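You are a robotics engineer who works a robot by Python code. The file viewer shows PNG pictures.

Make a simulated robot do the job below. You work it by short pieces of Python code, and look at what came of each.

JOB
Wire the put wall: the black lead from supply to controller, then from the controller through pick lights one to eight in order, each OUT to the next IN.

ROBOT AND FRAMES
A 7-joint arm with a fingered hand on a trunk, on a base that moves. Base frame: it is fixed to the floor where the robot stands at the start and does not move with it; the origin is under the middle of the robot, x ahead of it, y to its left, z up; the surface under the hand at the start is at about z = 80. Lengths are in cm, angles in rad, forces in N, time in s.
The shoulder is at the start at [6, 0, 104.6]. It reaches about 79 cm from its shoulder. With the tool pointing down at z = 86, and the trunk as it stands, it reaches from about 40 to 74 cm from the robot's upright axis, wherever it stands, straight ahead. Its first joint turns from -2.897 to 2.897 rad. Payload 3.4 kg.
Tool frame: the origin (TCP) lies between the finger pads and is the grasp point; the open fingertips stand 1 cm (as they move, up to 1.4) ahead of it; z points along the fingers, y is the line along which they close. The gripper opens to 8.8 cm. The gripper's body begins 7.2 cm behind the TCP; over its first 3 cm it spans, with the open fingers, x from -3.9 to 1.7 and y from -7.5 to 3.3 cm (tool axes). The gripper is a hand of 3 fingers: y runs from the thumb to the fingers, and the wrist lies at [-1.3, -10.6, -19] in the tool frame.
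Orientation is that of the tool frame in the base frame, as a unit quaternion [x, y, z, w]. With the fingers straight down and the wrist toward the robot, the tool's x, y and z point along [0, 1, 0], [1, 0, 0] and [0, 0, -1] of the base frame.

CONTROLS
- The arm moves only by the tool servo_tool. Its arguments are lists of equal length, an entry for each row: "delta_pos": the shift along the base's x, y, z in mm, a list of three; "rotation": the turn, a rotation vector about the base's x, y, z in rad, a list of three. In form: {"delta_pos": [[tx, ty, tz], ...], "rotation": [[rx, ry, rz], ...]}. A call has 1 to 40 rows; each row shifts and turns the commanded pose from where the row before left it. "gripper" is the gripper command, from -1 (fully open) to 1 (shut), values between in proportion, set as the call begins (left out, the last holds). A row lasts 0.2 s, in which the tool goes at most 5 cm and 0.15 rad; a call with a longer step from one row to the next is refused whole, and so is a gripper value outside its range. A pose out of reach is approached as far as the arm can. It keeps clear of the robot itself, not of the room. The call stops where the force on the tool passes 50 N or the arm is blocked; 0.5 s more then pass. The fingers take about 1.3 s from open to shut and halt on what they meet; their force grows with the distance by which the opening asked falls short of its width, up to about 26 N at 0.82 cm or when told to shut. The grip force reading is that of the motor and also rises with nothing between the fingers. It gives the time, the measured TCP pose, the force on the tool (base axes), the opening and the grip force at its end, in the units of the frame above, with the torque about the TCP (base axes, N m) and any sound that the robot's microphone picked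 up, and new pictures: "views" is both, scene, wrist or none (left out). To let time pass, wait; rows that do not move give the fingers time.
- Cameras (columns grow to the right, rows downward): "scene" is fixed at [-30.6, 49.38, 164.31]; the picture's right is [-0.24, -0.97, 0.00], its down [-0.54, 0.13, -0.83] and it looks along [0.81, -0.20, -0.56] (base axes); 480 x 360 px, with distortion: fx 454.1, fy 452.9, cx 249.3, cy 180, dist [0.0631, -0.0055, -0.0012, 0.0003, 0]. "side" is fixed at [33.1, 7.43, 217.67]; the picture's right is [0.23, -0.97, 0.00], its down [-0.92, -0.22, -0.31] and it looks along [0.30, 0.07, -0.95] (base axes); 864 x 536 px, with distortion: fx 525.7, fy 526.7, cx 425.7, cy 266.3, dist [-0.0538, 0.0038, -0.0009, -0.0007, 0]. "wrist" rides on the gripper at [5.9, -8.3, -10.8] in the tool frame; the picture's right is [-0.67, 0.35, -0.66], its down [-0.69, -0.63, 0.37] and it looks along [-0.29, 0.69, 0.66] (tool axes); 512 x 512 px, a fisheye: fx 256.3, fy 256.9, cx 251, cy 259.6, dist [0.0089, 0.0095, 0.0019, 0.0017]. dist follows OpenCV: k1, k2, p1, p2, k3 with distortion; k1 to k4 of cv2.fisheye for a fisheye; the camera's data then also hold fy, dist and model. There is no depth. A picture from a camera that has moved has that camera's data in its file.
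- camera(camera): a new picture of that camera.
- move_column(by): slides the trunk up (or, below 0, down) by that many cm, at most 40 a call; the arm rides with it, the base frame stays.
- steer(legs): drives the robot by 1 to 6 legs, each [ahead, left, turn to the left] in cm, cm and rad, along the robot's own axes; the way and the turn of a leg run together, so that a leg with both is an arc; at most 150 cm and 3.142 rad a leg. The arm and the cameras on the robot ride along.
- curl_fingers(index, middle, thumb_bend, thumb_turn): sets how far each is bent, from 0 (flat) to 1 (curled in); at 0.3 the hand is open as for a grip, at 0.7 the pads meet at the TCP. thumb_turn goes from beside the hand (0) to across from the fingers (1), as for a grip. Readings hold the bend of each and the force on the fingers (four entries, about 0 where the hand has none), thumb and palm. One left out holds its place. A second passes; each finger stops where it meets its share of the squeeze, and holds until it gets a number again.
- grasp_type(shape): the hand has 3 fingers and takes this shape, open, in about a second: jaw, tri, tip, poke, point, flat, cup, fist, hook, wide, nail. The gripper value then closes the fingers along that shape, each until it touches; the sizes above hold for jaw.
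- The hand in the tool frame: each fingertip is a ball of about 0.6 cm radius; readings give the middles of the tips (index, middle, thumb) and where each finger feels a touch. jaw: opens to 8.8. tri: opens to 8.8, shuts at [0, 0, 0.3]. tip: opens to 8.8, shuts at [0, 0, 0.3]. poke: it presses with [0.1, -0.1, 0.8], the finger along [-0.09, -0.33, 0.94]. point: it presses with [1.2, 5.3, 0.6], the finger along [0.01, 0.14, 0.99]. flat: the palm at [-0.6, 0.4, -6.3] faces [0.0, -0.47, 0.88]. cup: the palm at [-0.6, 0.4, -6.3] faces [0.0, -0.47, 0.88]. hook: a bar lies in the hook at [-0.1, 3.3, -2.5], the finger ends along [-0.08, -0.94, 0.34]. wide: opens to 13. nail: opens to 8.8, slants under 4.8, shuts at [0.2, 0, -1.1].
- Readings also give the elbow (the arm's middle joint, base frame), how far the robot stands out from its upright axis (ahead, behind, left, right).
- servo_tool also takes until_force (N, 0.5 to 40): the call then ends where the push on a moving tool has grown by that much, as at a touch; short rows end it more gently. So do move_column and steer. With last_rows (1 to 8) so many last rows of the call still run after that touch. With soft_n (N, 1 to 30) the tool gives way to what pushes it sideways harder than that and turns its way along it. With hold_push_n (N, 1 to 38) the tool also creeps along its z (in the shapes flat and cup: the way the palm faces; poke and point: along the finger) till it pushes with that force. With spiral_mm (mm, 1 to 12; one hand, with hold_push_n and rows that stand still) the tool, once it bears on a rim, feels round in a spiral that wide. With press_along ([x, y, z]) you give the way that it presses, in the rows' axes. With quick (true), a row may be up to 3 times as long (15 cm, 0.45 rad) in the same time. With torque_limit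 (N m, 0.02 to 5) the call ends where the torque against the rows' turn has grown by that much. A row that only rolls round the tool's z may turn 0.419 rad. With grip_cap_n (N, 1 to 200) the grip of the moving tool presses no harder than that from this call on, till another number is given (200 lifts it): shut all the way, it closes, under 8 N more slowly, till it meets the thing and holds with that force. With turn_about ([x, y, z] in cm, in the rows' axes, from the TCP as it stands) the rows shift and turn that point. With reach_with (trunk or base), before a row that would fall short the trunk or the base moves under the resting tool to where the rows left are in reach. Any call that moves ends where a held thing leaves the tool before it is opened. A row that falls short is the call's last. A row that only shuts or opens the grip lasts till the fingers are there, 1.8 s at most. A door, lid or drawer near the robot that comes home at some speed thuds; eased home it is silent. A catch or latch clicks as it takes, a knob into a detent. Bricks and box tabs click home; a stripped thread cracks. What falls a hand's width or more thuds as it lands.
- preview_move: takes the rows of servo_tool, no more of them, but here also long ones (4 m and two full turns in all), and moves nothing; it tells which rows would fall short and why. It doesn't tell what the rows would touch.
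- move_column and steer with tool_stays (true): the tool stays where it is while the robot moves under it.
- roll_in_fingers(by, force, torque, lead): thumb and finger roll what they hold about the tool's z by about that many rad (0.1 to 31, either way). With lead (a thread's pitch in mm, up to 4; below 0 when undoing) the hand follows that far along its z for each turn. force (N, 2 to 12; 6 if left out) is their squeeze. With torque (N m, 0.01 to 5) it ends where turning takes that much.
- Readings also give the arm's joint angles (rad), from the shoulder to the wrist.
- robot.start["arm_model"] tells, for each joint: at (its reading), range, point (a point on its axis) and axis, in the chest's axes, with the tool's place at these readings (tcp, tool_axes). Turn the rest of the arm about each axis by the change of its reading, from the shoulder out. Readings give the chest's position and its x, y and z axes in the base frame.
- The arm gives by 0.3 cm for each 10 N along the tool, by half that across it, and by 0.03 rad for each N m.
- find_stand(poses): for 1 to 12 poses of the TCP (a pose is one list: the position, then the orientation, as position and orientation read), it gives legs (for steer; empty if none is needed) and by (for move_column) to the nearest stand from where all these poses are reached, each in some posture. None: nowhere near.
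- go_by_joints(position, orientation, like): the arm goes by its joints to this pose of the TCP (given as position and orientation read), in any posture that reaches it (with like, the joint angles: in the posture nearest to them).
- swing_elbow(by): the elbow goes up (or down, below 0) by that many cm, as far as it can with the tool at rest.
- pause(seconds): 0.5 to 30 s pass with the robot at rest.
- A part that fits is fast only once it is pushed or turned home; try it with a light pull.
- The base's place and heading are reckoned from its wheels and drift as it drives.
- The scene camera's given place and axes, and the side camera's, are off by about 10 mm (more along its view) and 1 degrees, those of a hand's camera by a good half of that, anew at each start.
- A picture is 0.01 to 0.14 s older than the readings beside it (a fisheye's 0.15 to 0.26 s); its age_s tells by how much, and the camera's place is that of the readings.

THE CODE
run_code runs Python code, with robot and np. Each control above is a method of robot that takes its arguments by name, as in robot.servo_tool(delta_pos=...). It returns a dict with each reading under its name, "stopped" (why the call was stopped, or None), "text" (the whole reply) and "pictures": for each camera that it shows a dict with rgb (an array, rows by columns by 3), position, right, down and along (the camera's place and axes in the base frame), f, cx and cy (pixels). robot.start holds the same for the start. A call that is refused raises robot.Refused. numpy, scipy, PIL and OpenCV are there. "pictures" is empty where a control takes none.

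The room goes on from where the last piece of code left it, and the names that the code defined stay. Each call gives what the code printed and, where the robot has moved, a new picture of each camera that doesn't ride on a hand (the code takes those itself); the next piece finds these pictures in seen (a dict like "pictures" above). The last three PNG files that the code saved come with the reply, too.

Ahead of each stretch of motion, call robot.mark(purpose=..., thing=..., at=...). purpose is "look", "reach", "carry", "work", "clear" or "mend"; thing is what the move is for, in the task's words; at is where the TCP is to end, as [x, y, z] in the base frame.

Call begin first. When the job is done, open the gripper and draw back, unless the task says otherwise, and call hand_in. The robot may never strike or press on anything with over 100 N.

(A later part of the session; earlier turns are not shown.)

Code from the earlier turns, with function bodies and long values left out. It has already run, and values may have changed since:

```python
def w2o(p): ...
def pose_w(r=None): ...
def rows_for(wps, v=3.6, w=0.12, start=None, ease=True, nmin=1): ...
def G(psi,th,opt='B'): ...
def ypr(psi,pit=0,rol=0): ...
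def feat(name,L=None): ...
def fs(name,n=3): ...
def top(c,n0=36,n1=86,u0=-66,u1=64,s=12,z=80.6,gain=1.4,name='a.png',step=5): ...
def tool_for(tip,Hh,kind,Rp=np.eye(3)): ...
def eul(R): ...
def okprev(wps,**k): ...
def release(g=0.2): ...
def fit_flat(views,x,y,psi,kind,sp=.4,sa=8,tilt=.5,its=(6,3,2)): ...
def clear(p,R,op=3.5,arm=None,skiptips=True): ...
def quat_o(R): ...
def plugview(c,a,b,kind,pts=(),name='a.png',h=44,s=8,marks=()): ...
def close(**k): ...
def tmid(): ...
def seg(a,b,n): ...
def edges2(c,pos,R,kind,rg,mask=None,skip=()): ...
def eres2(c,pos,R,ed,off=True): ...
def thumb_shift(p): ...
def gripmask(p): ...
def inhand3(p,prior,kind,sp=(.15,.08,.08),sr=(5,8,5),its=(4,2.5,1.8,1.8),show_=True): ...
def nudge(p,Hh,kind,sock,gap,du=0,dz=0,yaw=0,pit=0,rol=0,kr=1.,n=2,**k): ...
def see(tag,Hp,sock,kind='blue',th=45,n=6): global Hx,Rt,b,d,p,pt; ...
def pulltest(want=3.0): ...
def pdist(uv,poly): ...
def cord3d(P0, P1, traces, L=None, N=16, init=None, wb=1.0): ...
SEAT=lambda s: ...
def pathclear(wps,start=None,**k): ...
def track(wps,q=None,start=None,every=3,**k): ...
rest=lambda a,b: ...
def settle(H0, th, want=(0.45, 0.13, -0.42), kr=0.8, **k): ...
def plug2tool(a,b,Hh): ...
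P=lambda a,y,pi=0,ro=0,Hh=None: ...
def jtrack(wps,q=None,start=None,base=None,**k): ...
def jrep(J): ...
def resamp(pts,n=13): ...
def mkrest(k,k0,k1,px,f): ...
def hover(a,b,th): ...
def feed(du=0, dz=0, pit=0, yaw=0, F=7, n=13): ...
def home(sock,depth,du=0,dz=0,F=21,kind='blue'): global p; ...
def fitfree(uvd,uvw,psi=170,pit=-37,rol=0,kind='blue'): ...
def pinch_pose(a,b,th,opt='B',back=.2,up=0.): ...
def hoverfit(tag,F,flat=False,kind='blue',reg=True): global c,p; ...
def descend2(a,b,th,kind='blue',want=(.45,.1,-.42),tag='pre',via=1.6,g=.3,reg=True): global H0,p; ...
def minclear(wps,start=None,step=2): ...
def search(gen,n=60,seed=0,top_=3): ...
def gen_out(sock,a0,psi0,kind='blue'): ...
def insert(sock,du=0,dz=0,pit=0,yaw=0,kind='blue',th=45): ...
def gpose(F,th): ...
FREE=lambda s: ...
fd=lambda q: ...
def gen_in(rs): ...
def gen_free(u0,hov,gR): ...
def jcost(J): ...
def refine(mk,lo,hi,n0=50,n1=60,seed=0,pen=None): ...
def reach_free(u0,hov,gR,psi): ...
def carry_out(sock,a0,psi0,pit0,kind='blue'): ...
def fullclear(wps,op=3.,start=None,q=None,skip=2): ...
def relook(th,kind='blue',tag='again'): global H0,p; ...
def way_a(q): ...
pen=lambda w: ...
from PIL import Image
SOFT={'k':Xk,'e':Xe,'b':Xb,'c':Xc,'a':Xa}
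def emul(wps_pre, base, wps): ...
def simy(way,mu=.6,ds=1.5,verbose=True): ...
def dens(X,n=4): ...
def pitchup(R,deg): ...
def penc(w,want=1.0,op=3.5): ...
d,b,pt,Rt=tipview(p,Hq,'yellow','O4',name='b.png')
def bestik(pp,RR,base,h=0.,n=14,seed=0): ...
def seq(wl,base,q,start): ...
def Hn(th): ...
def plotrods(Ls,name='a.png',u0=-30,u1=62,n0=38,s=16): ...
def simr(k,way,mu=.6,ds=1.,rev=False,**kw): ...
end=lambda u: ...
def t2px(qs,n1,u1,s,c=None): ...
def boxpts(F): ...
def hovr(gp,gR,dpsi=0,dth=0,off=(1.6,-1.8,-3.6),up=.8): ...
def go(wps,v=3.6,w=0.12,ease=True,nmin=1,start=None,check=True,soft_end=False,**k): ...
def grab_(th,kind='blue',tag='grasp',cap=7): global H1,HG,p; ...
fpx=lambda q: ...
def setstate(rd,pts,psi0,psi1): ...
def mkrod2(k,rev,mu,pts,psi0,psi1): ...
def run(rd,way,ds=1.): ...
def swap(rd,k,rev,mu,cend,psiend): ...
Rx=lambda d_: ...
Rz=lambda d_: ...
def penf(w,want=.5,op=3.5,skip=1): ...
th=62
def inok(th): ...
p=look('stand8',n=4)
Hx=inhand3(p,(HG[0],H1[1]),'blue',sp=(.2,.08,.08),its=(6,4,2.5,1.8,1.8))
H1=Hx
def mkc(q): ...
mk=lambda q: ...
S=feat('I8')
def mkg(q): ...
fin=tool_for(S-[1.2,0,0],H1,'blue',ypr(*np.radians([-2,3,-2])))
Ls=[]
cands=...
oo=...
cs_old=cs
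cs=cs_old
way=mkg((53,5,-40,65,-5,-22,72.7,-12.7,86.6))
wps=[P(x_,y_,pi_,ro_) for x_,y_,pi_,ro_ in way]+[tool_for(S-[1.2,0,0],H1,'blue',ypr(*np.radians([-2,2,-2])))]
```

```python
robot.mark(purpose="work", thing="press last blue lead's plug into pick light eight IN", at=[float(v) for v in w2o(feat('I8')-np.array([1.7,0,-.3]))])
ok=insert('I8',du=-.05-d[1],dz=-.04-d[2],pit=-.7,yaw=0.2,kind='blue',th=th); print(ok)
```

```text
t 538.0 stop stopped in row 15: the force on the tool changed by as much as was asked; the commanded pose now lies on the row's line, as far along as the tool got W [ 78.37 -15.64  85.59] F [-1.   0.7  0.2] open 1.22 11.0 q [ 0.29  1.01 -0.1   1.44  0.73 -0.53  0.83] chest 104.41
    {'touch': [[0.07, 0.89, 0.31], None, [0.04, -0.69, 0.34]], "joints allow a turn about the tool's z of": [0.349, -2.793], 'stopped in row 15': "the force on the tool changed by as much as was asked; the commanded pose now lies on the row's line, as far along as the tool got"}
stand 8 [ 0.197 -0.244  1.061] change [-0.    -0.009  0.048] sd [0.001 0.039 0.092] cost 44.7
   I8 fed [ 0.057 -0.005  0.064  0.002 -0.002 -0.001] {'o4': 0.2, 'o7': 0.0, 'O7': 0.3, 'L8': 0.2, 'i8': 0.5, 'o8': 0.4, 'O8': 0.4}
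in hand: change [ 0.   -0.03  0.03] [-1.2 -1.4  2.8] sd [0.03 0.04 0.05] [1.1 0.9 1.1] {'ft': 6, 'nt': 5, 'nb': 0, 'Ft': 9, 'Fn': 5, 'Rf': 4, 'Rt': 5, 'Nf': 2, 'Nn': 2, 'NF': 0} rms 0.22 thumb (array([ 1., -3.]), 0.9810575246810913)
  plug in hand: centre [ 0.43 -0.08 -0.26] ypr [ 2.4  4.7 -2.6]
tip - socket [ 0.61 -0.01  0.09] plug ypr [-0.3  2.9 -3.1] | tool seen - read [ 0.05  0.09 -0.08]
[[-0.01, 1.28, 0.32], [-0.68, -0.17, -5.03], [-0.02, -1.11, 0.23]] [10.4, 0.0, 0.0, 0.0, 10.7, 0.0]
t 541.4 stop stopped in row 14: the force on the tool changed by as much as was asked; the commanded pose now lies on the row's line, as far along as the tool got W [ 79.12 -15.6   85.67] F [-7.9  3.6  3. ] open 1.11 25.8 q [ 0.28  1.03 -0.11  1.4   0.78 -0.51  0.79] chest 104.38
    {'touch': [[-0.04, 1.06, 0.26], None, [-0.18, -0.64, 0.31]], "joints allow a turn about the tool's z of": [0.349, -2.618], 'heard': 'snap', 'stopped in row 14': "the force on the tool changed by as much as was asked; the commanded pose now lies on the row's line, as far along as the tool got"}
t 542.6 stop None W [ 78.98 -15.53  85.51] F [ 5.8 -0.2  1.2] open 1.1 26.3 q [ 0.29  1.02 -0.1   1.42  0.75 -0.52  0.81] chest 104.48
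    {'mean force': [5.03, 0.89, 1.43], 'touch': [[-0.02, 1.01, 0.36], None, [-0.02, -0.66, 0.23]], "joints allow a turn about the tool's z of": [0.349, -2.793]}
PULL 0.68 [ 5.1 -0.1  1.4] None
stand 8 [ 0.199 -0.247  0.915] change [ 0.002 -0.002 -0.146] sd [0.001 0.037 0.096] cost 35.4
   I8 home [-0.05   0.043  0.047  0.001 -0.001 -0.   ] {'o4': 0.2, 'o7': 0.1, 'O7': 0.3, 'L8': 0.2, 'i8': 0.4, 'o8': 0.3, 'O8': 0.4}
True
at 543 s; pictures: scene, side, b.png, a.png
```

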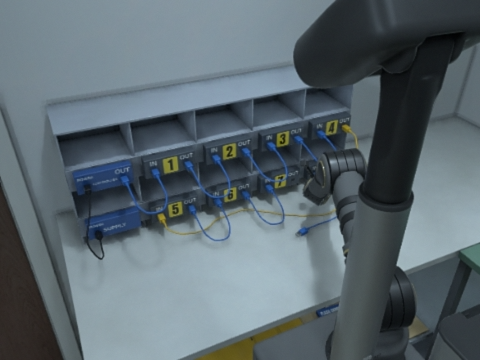

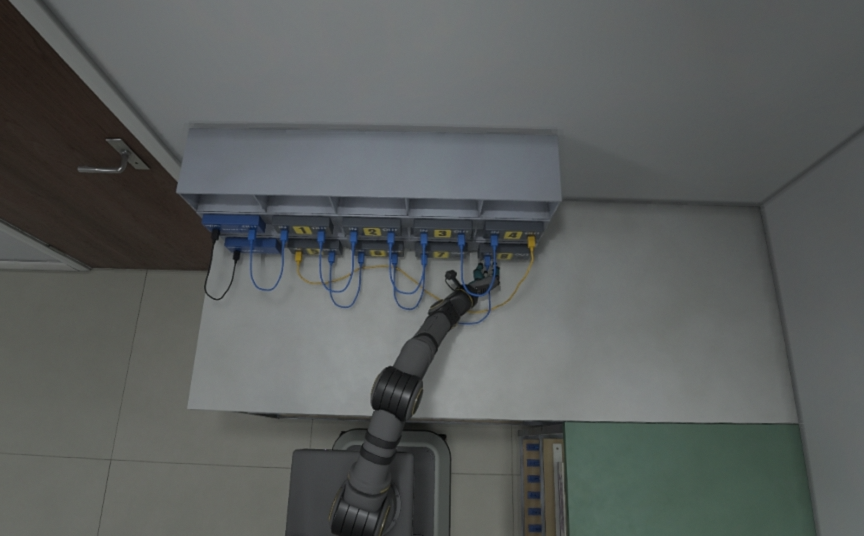

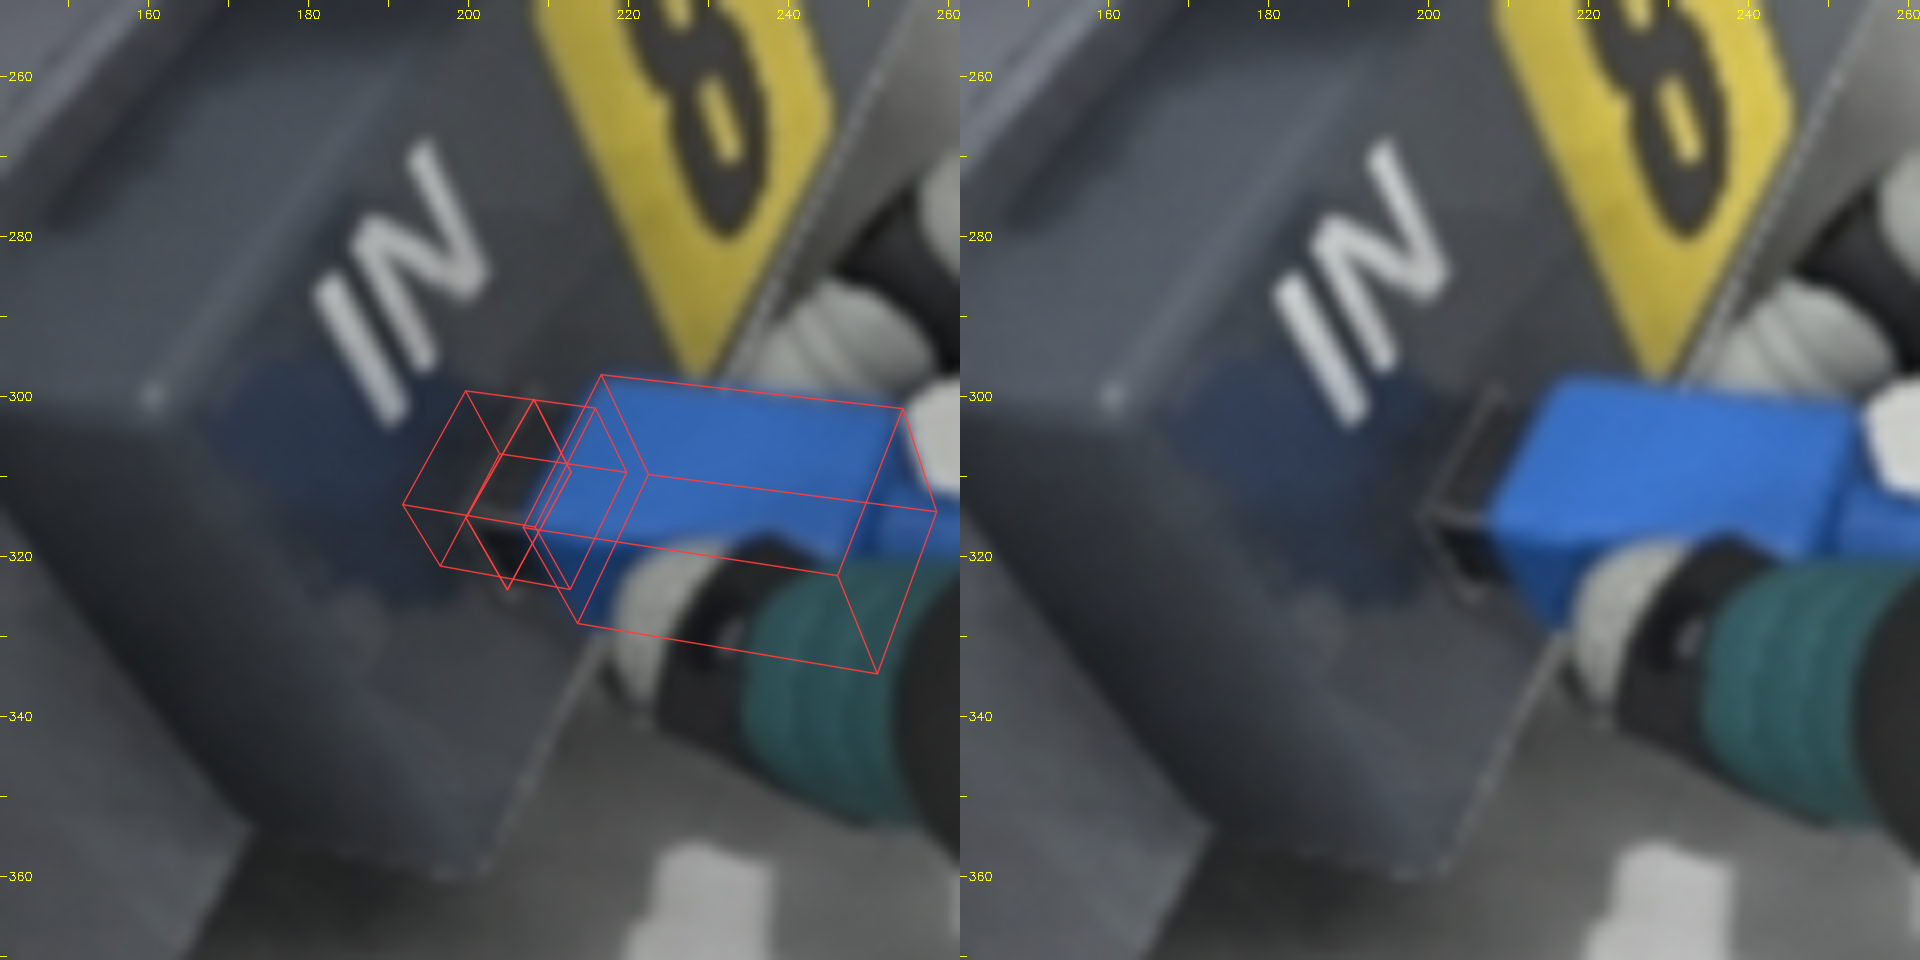

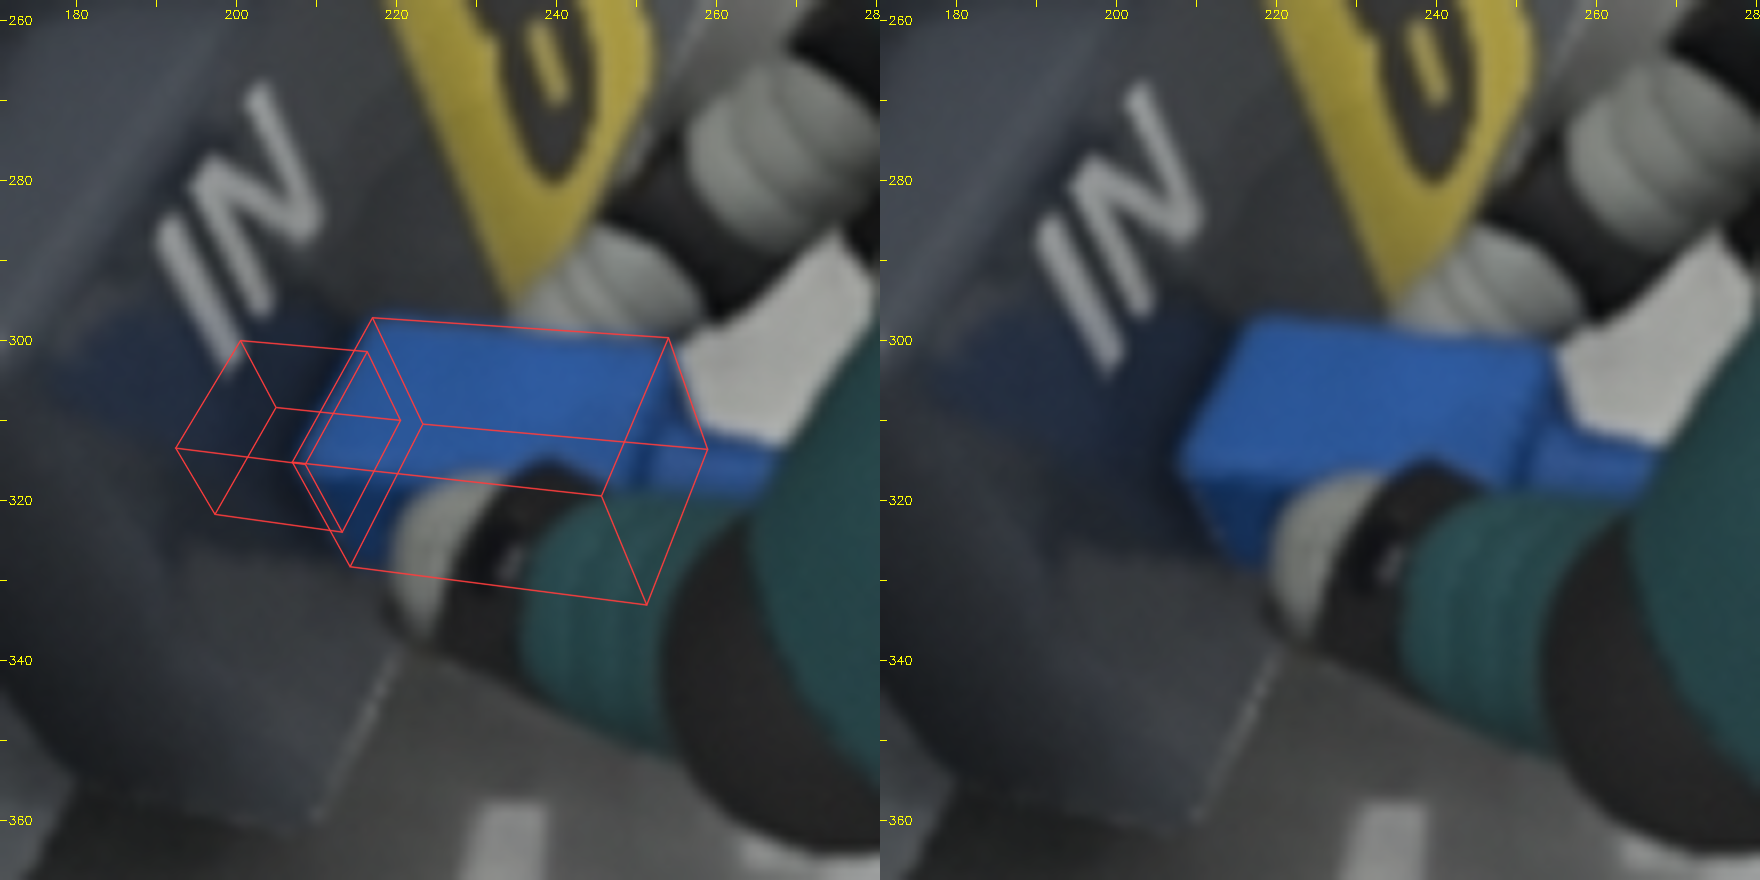

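```python
cS=fs('scene',4); cD=fs('side',4)
i1=top(cS,50,86,-34,16,s=18,name=None); i2=top(cD,50,86,-34,16,s=18,name=None)
Image.fromarray(np.hstack([i1,i2])).save('a.png')
res=fit_flat([(cS,None)],62.,.5,108,'blue',sp=.8,its=(8,6,3,2))
aF,bF=res[0],res[1]; print(aF.round(2),eul(bF).round(1),res[4].round(2),res[5])
plugview(cS,aF,bF,'blue',(), 'b.png',h=24,s=14)
import inspect; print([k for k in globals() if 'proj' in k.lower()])
```

```text
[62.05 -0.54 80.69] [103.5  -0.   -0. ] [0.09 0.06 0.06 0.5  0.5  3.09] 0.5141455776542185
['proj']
at 543 s; pictures: a.png, b.png
```

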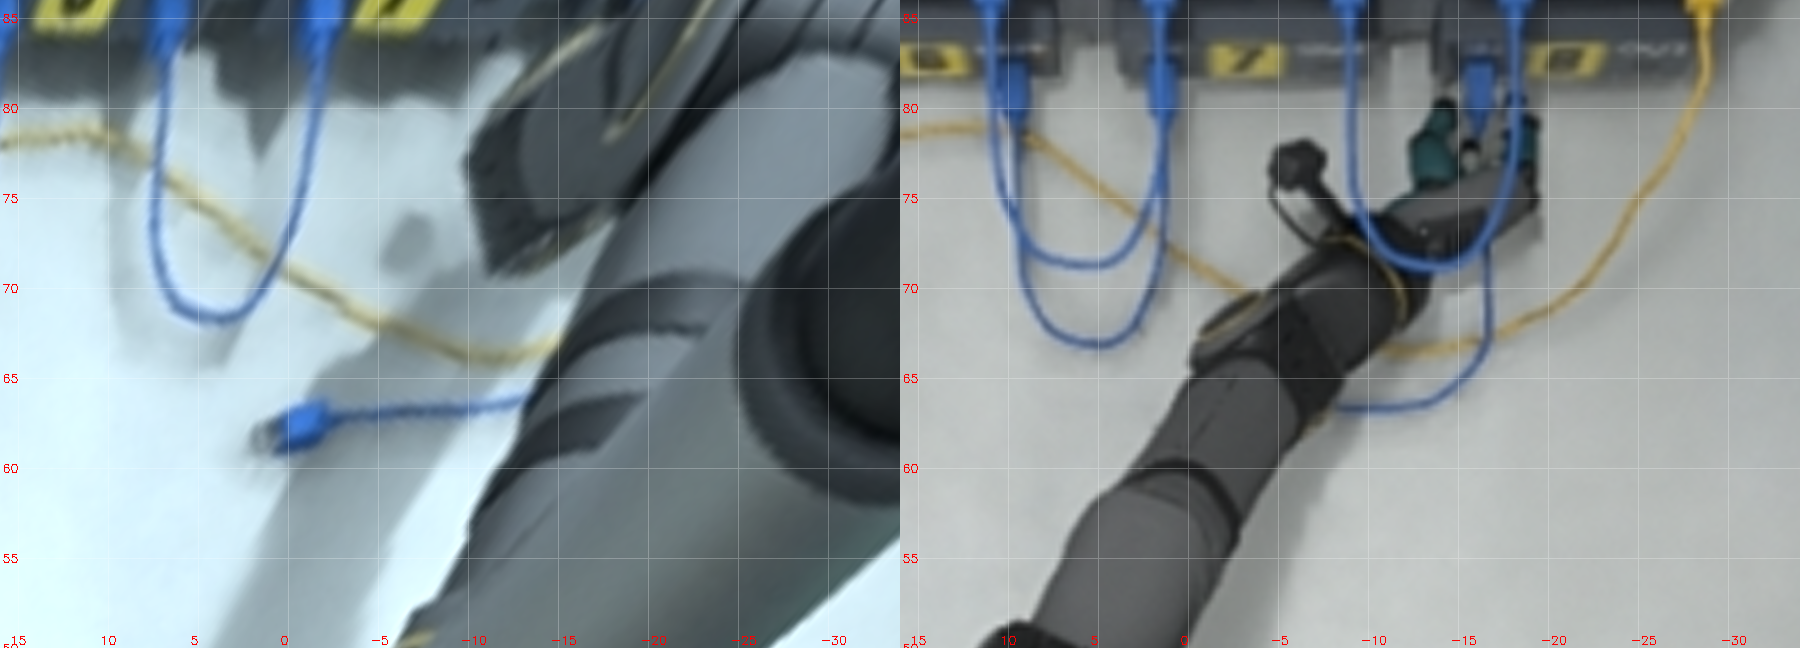

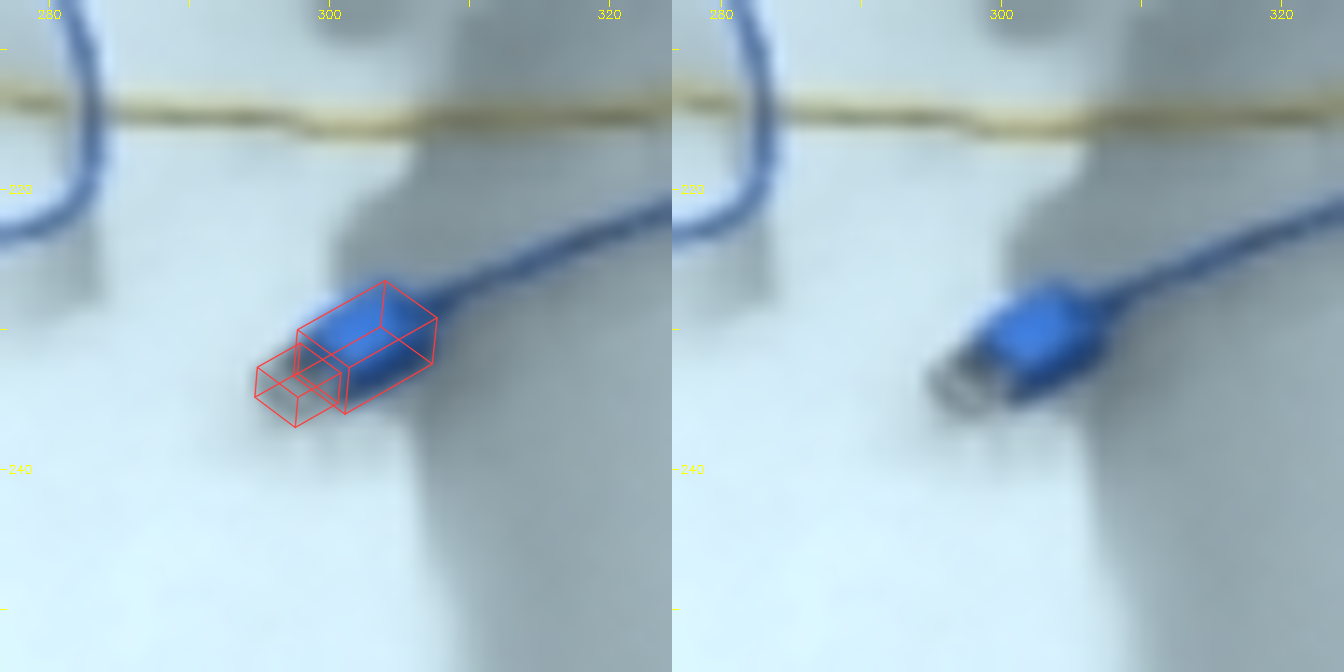

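```python
Y0=SOFT['y'].copy(); wgt=np.exp(-((Y0[:,1]+13)/8)**2); SOFT['y2']=Y0+np.c_[1.3*wgt,-.8*wgt,0*wgt]
F=(np.array([62.25,-.7,80.68]),ypr(np.radians(104.5)))
p0,R0=pose_w(); gp,gR=gpose(F,th); hov=hovr(gp,gR,-6,0,(1.5,-1.8,-3.4),.7)
print(p0.round(2),gp.round(2),hov[0].round(2),clear(gp,gR,2.9),clear(*hov,3.9))
mk=lambda q:[(p0+[-2.6,.2,q[0]],Rx(-3)@pitchup(R0,8)),(p0+[-7.5,q[1],q[2]],Rz(q[3])@Rx(-5)@pitchup(R0,q[4])),([q[5],q[6],q[7]],G(q[8],q[9])),hov,(gp,gR)]
lo=[.4,1.5,.8,0,6,60,-10,85.5,35,45]; hi=[1.2,4.5,2.6,22,15,67,-3,89,75,70]
out=refine(mk,lo,hi,n0=70,n1=90,pen=lambda w:penf(w[:-1],.7))
wps=out[0][1]; print(fullclear(wps,3.5)); print(okprev(wps))
```

```text
[ 78.99 -15.53  85.51] [62.46 -1.11 81.1 ] [61.02 -3.65 84.72] {'hard': (0.7, 6, 't'), 'y': (0.6, 18), 'y2': (1.4, 10)} {'hard': (4.4, 6, 't')}
4.99 [ 1.  4.  3. 13.  6. 65. -5. 87. 51. 70.]
n 20 len 3.88 vmax 0.21 lim 0.45 err 0.01 q [ 0.61  1.29 -0.18  1.08 -1.86 -1.56  1.98] elbow z min 4.0
    {'hard': 0.7, 'a': 1.3, 'y': 0.6, 'y2': 1.4}
5.0 [ 0.  4.  3. 16.  6. 64. -4. 87. 60. 70.]
n 20 len 3.87 vmax 0.21 lim 0.46 err 0.01 q [ 0.62  1.29 -0.17  1.08 -1.87 -1.55  1.98] elbow z min 4.0
    {'hard': 0.7, 'a': 1.3, 'y': 0.6, 'y2': 1.4}
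{'hard': ((0.7, 6, 't'), 20), 'a': ((1.3, 22), 2), 'y': ((0.6, 18), 20), 'y2': ((0.7, 10), 3)}
20 rows: every row is in reach
fingertips at the last pose, as now bent (base frame): [[62.0, 12.8, 80.9], [62.9, 7.7, 82.8], [60.1, 11.8, 81.0]]
True
at 543 s; pictures: scene, side
```

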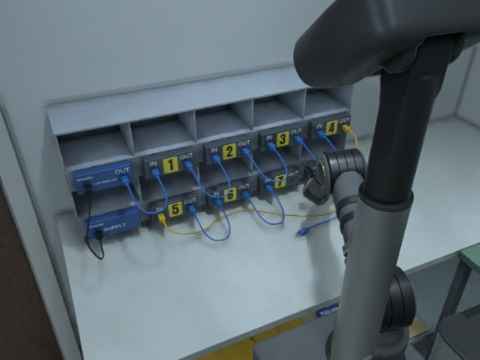

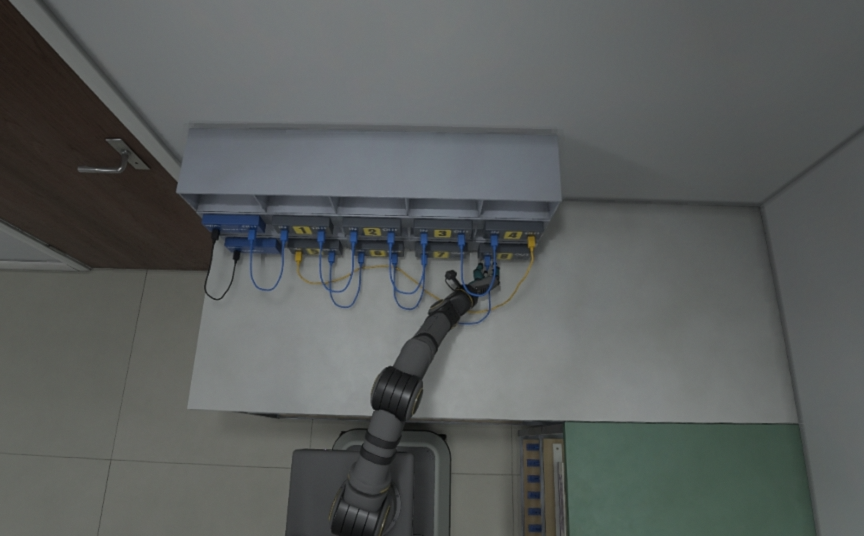

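```python
SOFT['gc']=dens([(78.1,-15.7,85.3),(75.7,-15.7,85.2),(72.6,-15.8,84.7),(69.4,-16,83.9),(66.5,-15.8,83.2),(64,-14,82),(63.3,-10,80.6),(63,-5,80.5)])
dp_,dr_,PP_,RR_=rows_for(wps[:-1],v=1.2,w=.05); m_=[clear(x_,R_,3.5).get('gc',(9,0)) for x_,R_ in zip(PP_,RR_.as_matrix())]; print(m_[:14])
SOFT.pop('gc')
if min(v_[0] for v_ in m_)>-.15:
    robot.mark(purpose="clear", thing="blue lead's plug in pick light eight IN", at=[float(v) for v in w2o(wps[1][0])])
    release(0.2)
    robot.mark(purpose="reach", thing="last blue lead's free plug", at=[float(v) for v in w2o(gp)])
    go(wps[:-1],gripper=0.1,soft_end=True)
    a,b=hoverfit('g1 hover',F,flat=True,kind='blue')
```

```text
[(0.1, 6), (0.1, 6), (0.2, 6), (0.3, 6), (0.5, 6), (1.0, 6), (1.1, 0), (1.5, 0), (9, 0), (9, 0), (9, 0), (9, 0), (9, 0), (9, 0)]
t 544.9 stop None W [ 79.06 -15.5   85.68] F [-0.7  0.2  0. ] open 3.51 0.2 q [ 0.28  1.02 -0.11  1.42  0.76 -0.52  0.8 ] chest 104.43
    {'mean force': [0.56, -0.11, 0.19], "joints allow a turn about the tool's z of": [0.349, -2.793]}
t 549.3 stop None W [60.66 -3.79 84.47] F [ 0.5 -0.2  0.3] open 3.9 0.0 q [ 0.66  1.15 -0.22  1.25 -1.83 -1.56  1.96] chest 104.43
    {"joints allow a turn about the tool's z of": [1.047, -0.698]}
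   err [-0.36 -0.14 -0.25] [ 0.26 -0.1   0.2 ]
stand 8 [ 0.2   -0.248  0.78 ] change [ 0.001 -0.002 -0.135] sd [0.001 0.036 0.095] cost 38.3
   g1 hover [ 0.021  0.084  0.015 -0.001  0.001 -0.003] {'i1': 0.1, 'o1': 0.2, 'i2': 0.2, 'o2': 0.2, 'i3': 0.3, 'i5': 0.3, 'o5': 0.0, 'L6': 0.3, 'i6': 0.0, 'o6': 0.2, 'L7': 0.1, 'i7': 0.5, 'o7': 0.1, 'O7': 0.2, 'L8': 0.2, 'i8': 0.4, 'oC': 0.2}
[62.26 -0.79 80.67] [102.8  -0.   -0. ] [-0.09  0.01 -0.01 -0.02  0.04 -1.73] [0.04 0.04 0.05 0.49 0.49 1.  ] 0.38 43
at 549 s; pictures: scene, side, a.png
```

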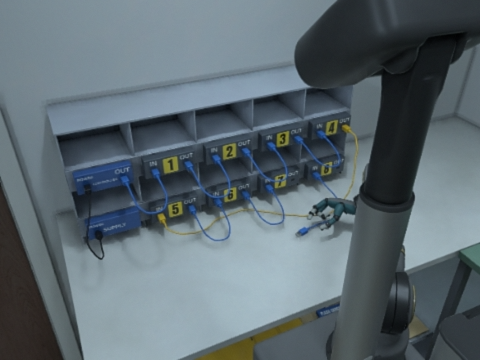

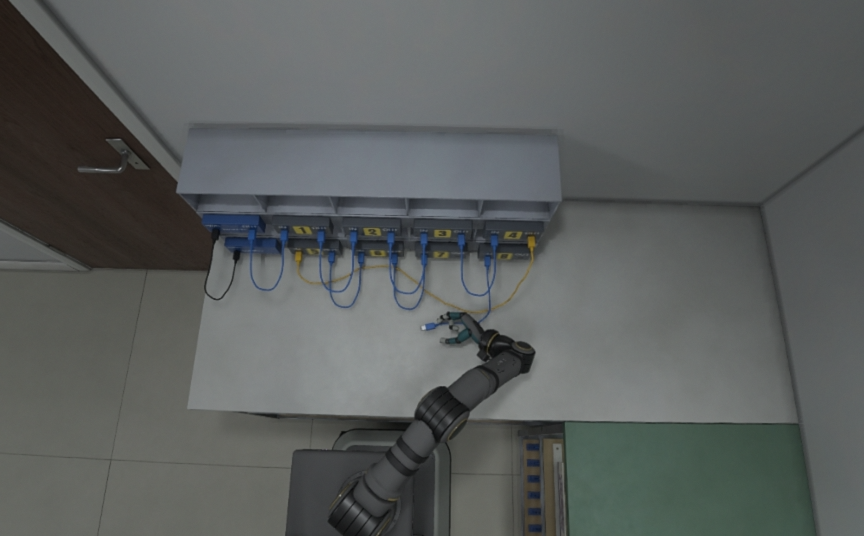

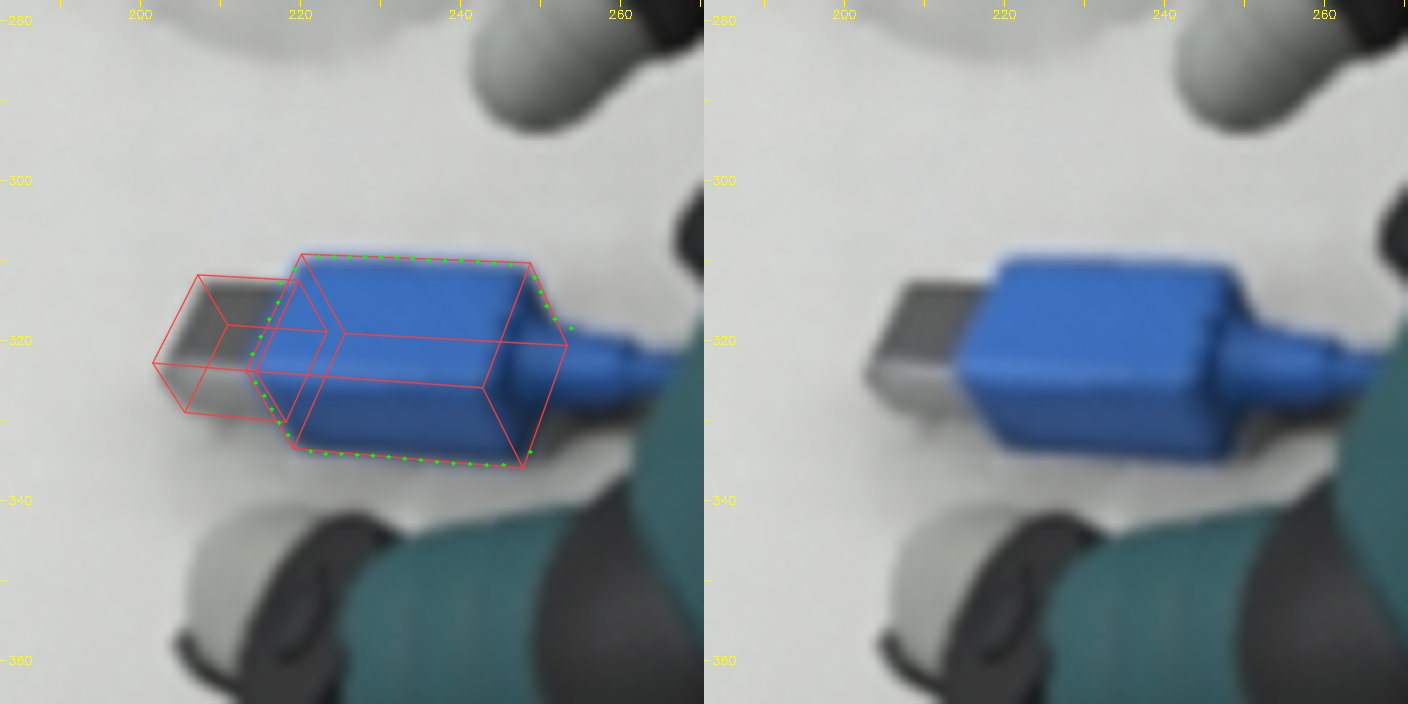

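```python
descend2(a,b,th,'blue',want=(.45,.12,-.33),g=.3,reg=False,tag='g1 pre')
print(inok(th))
```

```text
clear {'hard': (0.6, 6, 't'), 'y': (0.7, 18), 'y2': (1.3, 10)}
t 550.8 stop None W [62.73 -1.41 81.08] F [ 0.7 -0.6 -0.9] open 2.85 0.1 q [ 0.61  1.28 -0.2   1.1  -1.83 -1.54  1.98] chest 104.44
    {"joints allow a turn about the tool's z of": [1.047, -0.524]}
   err [ 0.26 -0.21  0.08] [-0.15  0.26  0.09]
in hand: change [-0.08  0.04 -0.25] [0.8 1.  0.3] sd [0.05 0.05 0.06] [0.7 0.7 0.7] {'ft': 13, 'nt': 12, 'nb': 0, 'Ft': 9, 'Fn': 5, 'Rf': 4, 'Rt': 6, 'Nf': 5, 'Nn': 6, 'NF': 6} rms 0.27 thumb (array([-5.25, 10.  ]), 0.9712319374084473)
  plug in hand: centre [ 0.6   0.25 -0.55] ypr [ 0.2 -1.   0.7]
[[0.0, 2.04, 0.29], [-0.8, -0.31, -4.01], [0.03, -2.27, 0.3]] [0.1, 0.1, 0.0, 0.1, 0.0, 0.0]
True
at 551 s; pictures: scene, side, a.png
```

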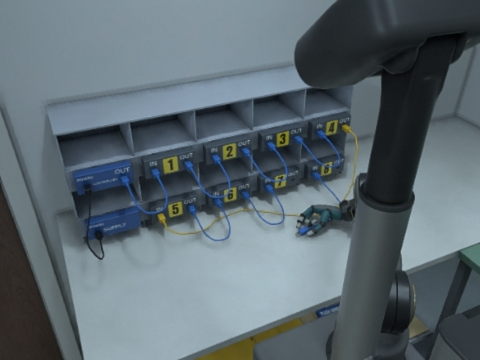

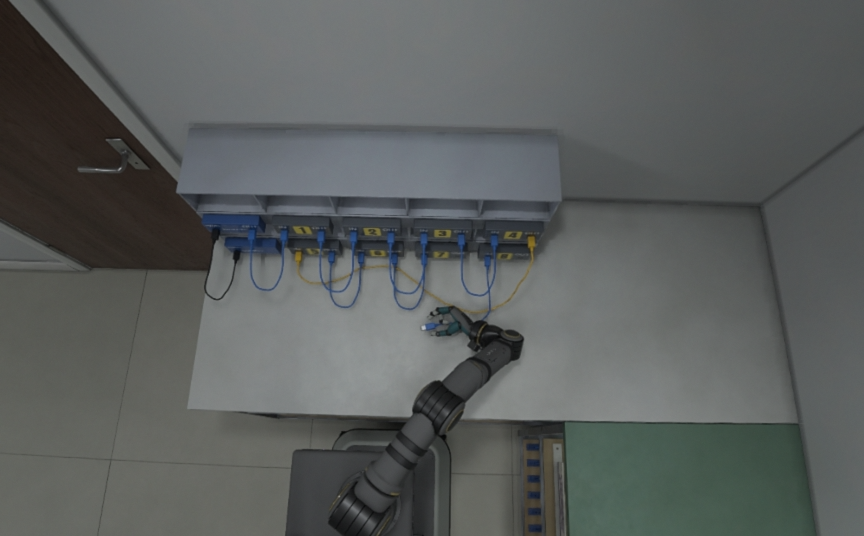

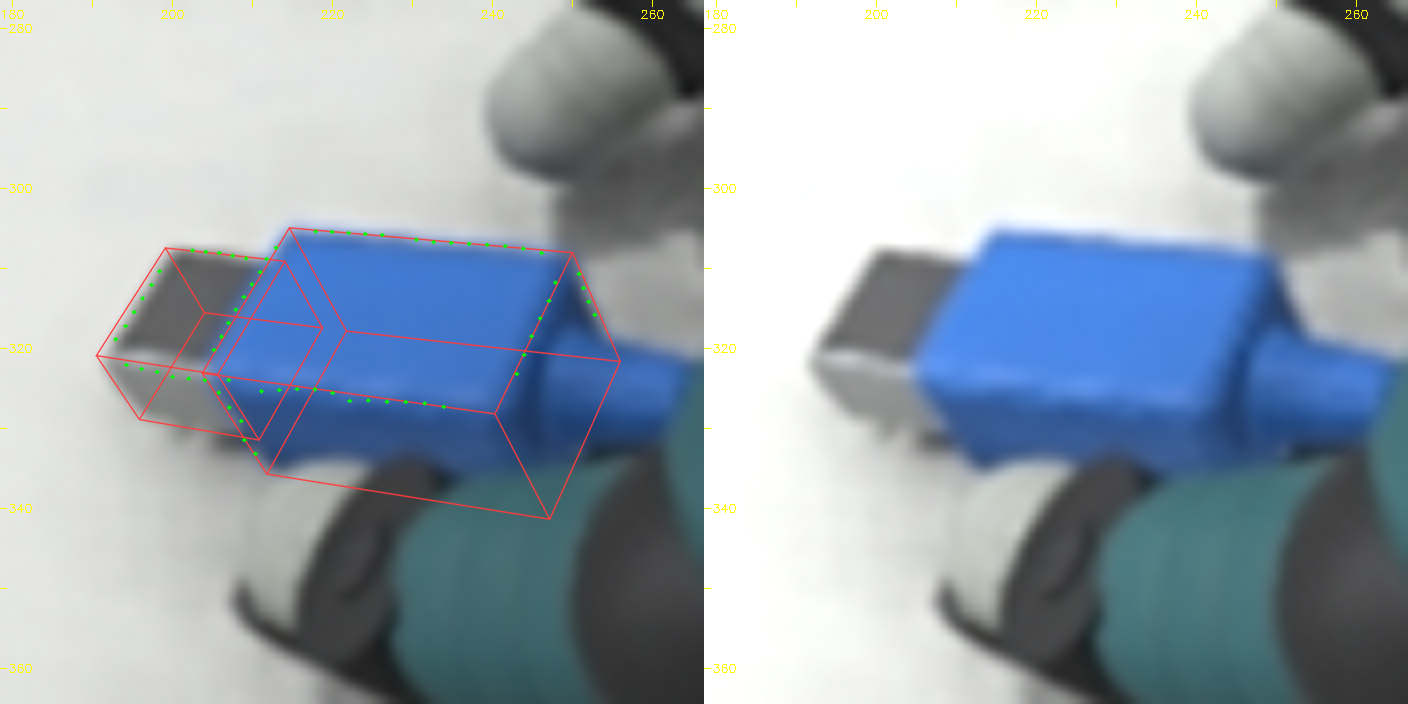

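```python
grab_(th,'blue',tag='g1 grasp',cap=7)
S=feat('O7'); pt,Rt=pose_w(); a0=pt+Rt@H1[0]; e0=eul(Rt@H1[1]); print(S,a0,e0)
def mkc(q):
    return [P(a0+[.4,-.6,3.],e0[0]-12,1),P([q[0],q[1],q[5]],q[2],5),P([70.8,S[1]+q[3],85.],q[4],10,-2),P([74.3,S[1]+.1,85.],2,9,-2),tool_for(S-[1.2,0,0],H1,'blue',ypr(*np.radians([-2,5,-2])))]
for q_ in [(65.3,S[1]+3.6,52,1.2,20,85),(64.5,S[1]+3.5,50,1.2,18,85.3),(64,S[1]+3.,45,1.,16,85.3),(64.5,S[1]+4.5,50,1.6,18,85.3)]:
    w=mkc(q_); J=jtrack(w); jrep(J); print(np.round(q_,1),fullclear(w,1.3))
```

```text
t 552.5 stop None W [62.74 -1.41 81.07] F [ 0.4  0.5 -0.1] open 1.36 7.0 q [ 0.61  1.28 -0.2   1.1  -1.83 -1.54  1.98] chest 104.43
    {'mean force': [0.31, 0.06, 0.05], 'touch': [[0.15, 0.87, 0.3], None, [0.02, -0.76, 0.17]], "joints allow a turn about the tool's z of": [1.047, -0.524]}
tips [[0.08, 1.24, 0.3], [-0.74, -0.34, -4.35], [0.0, -1.18, 0.21]] forces [6.2, 0.1, 0.0, 0.0, 6.2, 0.0]
in hand: change [-0.17 -0.12  0.18] [-1.4  0.   0.9] sd [0.04 0.04 0.05] [1.1 0.6 0.9] {'ft': 6, 'nt': 4, 'nb': 0, 'Ft': 9, 'Fn': 4, 'Rf': 3, 'Rt': 6, 'Nf': 5, 'Nn': 6, 'NF': 6} rms 0.31 thumb (array([-0.25, -1.  ]), 0.9925140142440796)
  plug in hand: centre [ 0.43 -0.07 -0.36] ypr [ 1.1 -1.  -0.7]
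[80.73  -7.68  85.272] [62.712 -0.972 80.706] [103.969  -1.099  -0.427]
n 18 len 3.44 vmax 0.22 lim 0.47 err 0.0 q [ 0.33  0.96  0.16  1.69  0.66 -0.93  0.9 ] elbow z min 5.0
[65.3 -4.1 52.   1.2 20.  85. ] {'hard': ((2.8, 7, 't'), 2), 'c': ((-0.1, 22), 18)}
n 18 len 3.48 vmax 0.22 lim 0.47 err 0.0 q [ 0.33  0.96  0.16  1.69  0.66 -0.93  0.89] elbow z min 5.0
[64.5 -4.2 50.   1.2 18.  85.3] {'hard': ((2.8, 7, 't'), 2), 'c': ((-0.1, 22), 18)}
n 18 len 3.51 vmax 0.22 lim 0.46 err 0.0 q [ 0.33  0.96  0.16  1.69  0.66 -0.93  0.89] elbow z min 5.0
[64.  -4.7 45.   1.  16.  85.3] {'hard': ((2.8, 7, 't'), 2), 'c': ((-0.1, 22), 18)}
n 18 len 3.49 vmax 0.21 lim 0.47 err 0.0 q [ 0.33  0.96  0.16  1.69  0.66 -0.93  0.89] elbow z min 5.0
[64.5 -3.2 50.   1.6 18.  85.3] {'hard': ((2.8, 7, 't'), 2), 'c': ((-0.1, 22), 18)}
at 553 s; pictures: scene, side, b.png
```

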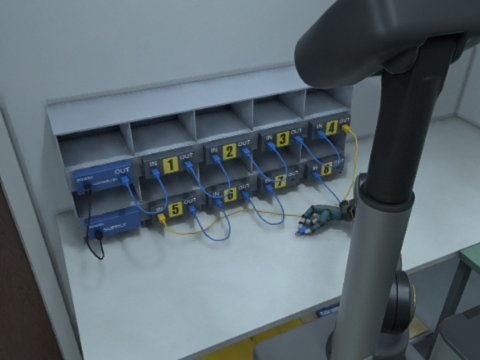

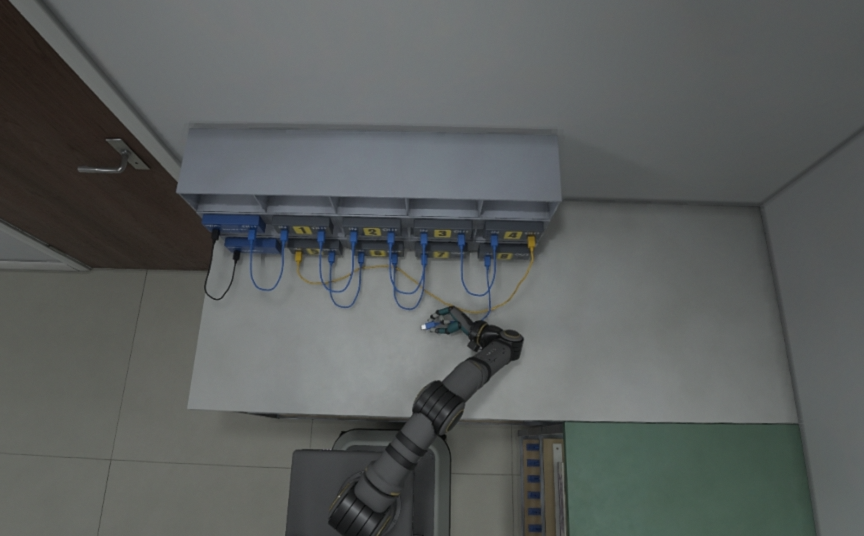

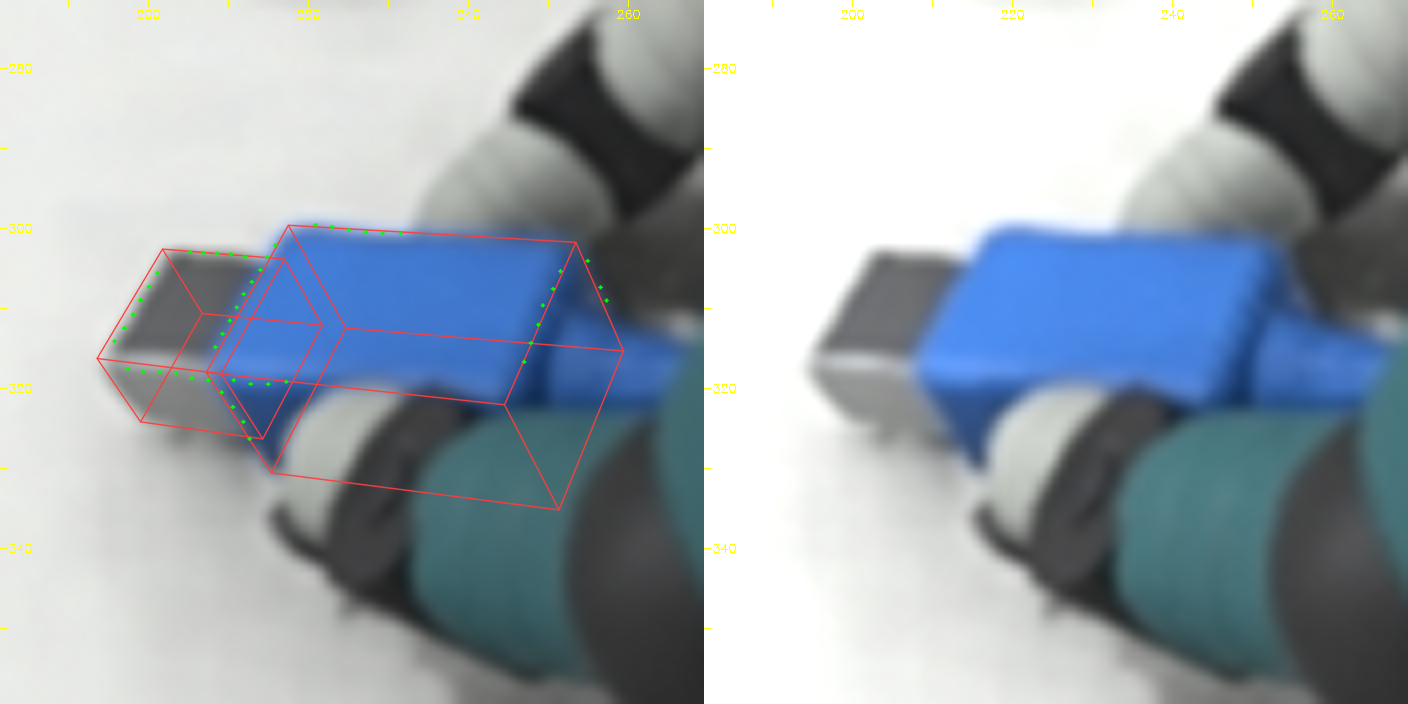

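```python
wps=mkc((65.3,S[1]+3.6,52,1.2,20,85))
wps[-1]=tool_for(S-[1.2,.1,.1],H1,'blue',ypr(*np.radians([-3.,3.5,-2])))
print(fullclear(wps,1.3))
robot.mark(purpose="carry", thing="last blue lead's free plug to pick light seven OUT", at=[float(v) for v in w2o(wps[-1][0])])
go(wps,v=2.3,w=.11,grip_cap_n=10.5,soft_end=True)
see('O7 front',H1,'O7','blue',th,n=4)
```

```text
{'hard': ((2.7, 7, 't'), 2), 'c': ((-0.3, 22), 18)}
t 557.1 stop None W [76.33 -7.42 85.31] F [-0.7 -0.2  0.1] open 1.15 10.4 q [ 0.32  0.95  0.15  1.69  0.71 -0.92  0.85] chest 104.43
    {'touch': [[0.08, 0.93, 0.33], None, [0.1, -0.64, 0.17]], "joints allow a turn about the tool's z of": [3.84, -6.283]}
   err [-0.26  0.12 -0.04] [-0.32  0.01  0.06]
stand 8 [ 0.199 -0.211  0.86 ] change [-0.001  0.037  0.08 ] sd [0.001 0.035 0.104] cost 47.7
   O7 front [-0.186 -0.077  0.007  0.002 -0.008  0.003] {'i4': 0.4, 'L7': 0.1, 'i7': 0.5, 'o7': 0.5, 'O7': 0.5, 'i8': 0.1, 'o8': 0.2, 'O8': 0.6}
in hand: change [-0.02 -0.09  0.14] [-1.1 -3.2  0.8] sd [0.04 0.04 0.05] [1.1 0.7 0.9] {'ft': 6, 'nt': 4, 'nb': 0, 'Ft': 9, 'Fn': 5, 'Rf': 4, 'Rt': 5, 'Nf': 5, 'Nn': 5, 'NF': 4} rms 0.29 thumb (array([-0.5 , -2.75]), 0.9898256063461304)
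  plug in hand: centre [ 0.5  -0.1  -0.31] ypr [ 1.9  2.2 -1.8]
tip - socket [-1.54  0.05  0.07] plug ypr [-1.7  7.2 -3.5] | tool seen - read [-0.1  -0.02 -0.02]
[[0.08, 1.24, 0.3], [-0.74, -0.18, -4.88], [0.08, -1.13, 0.22]] [10.0, 0.0, 0.0, 0.0, 9.9, 0.0]
at 557 s; pictures: scene, side, a.png
```

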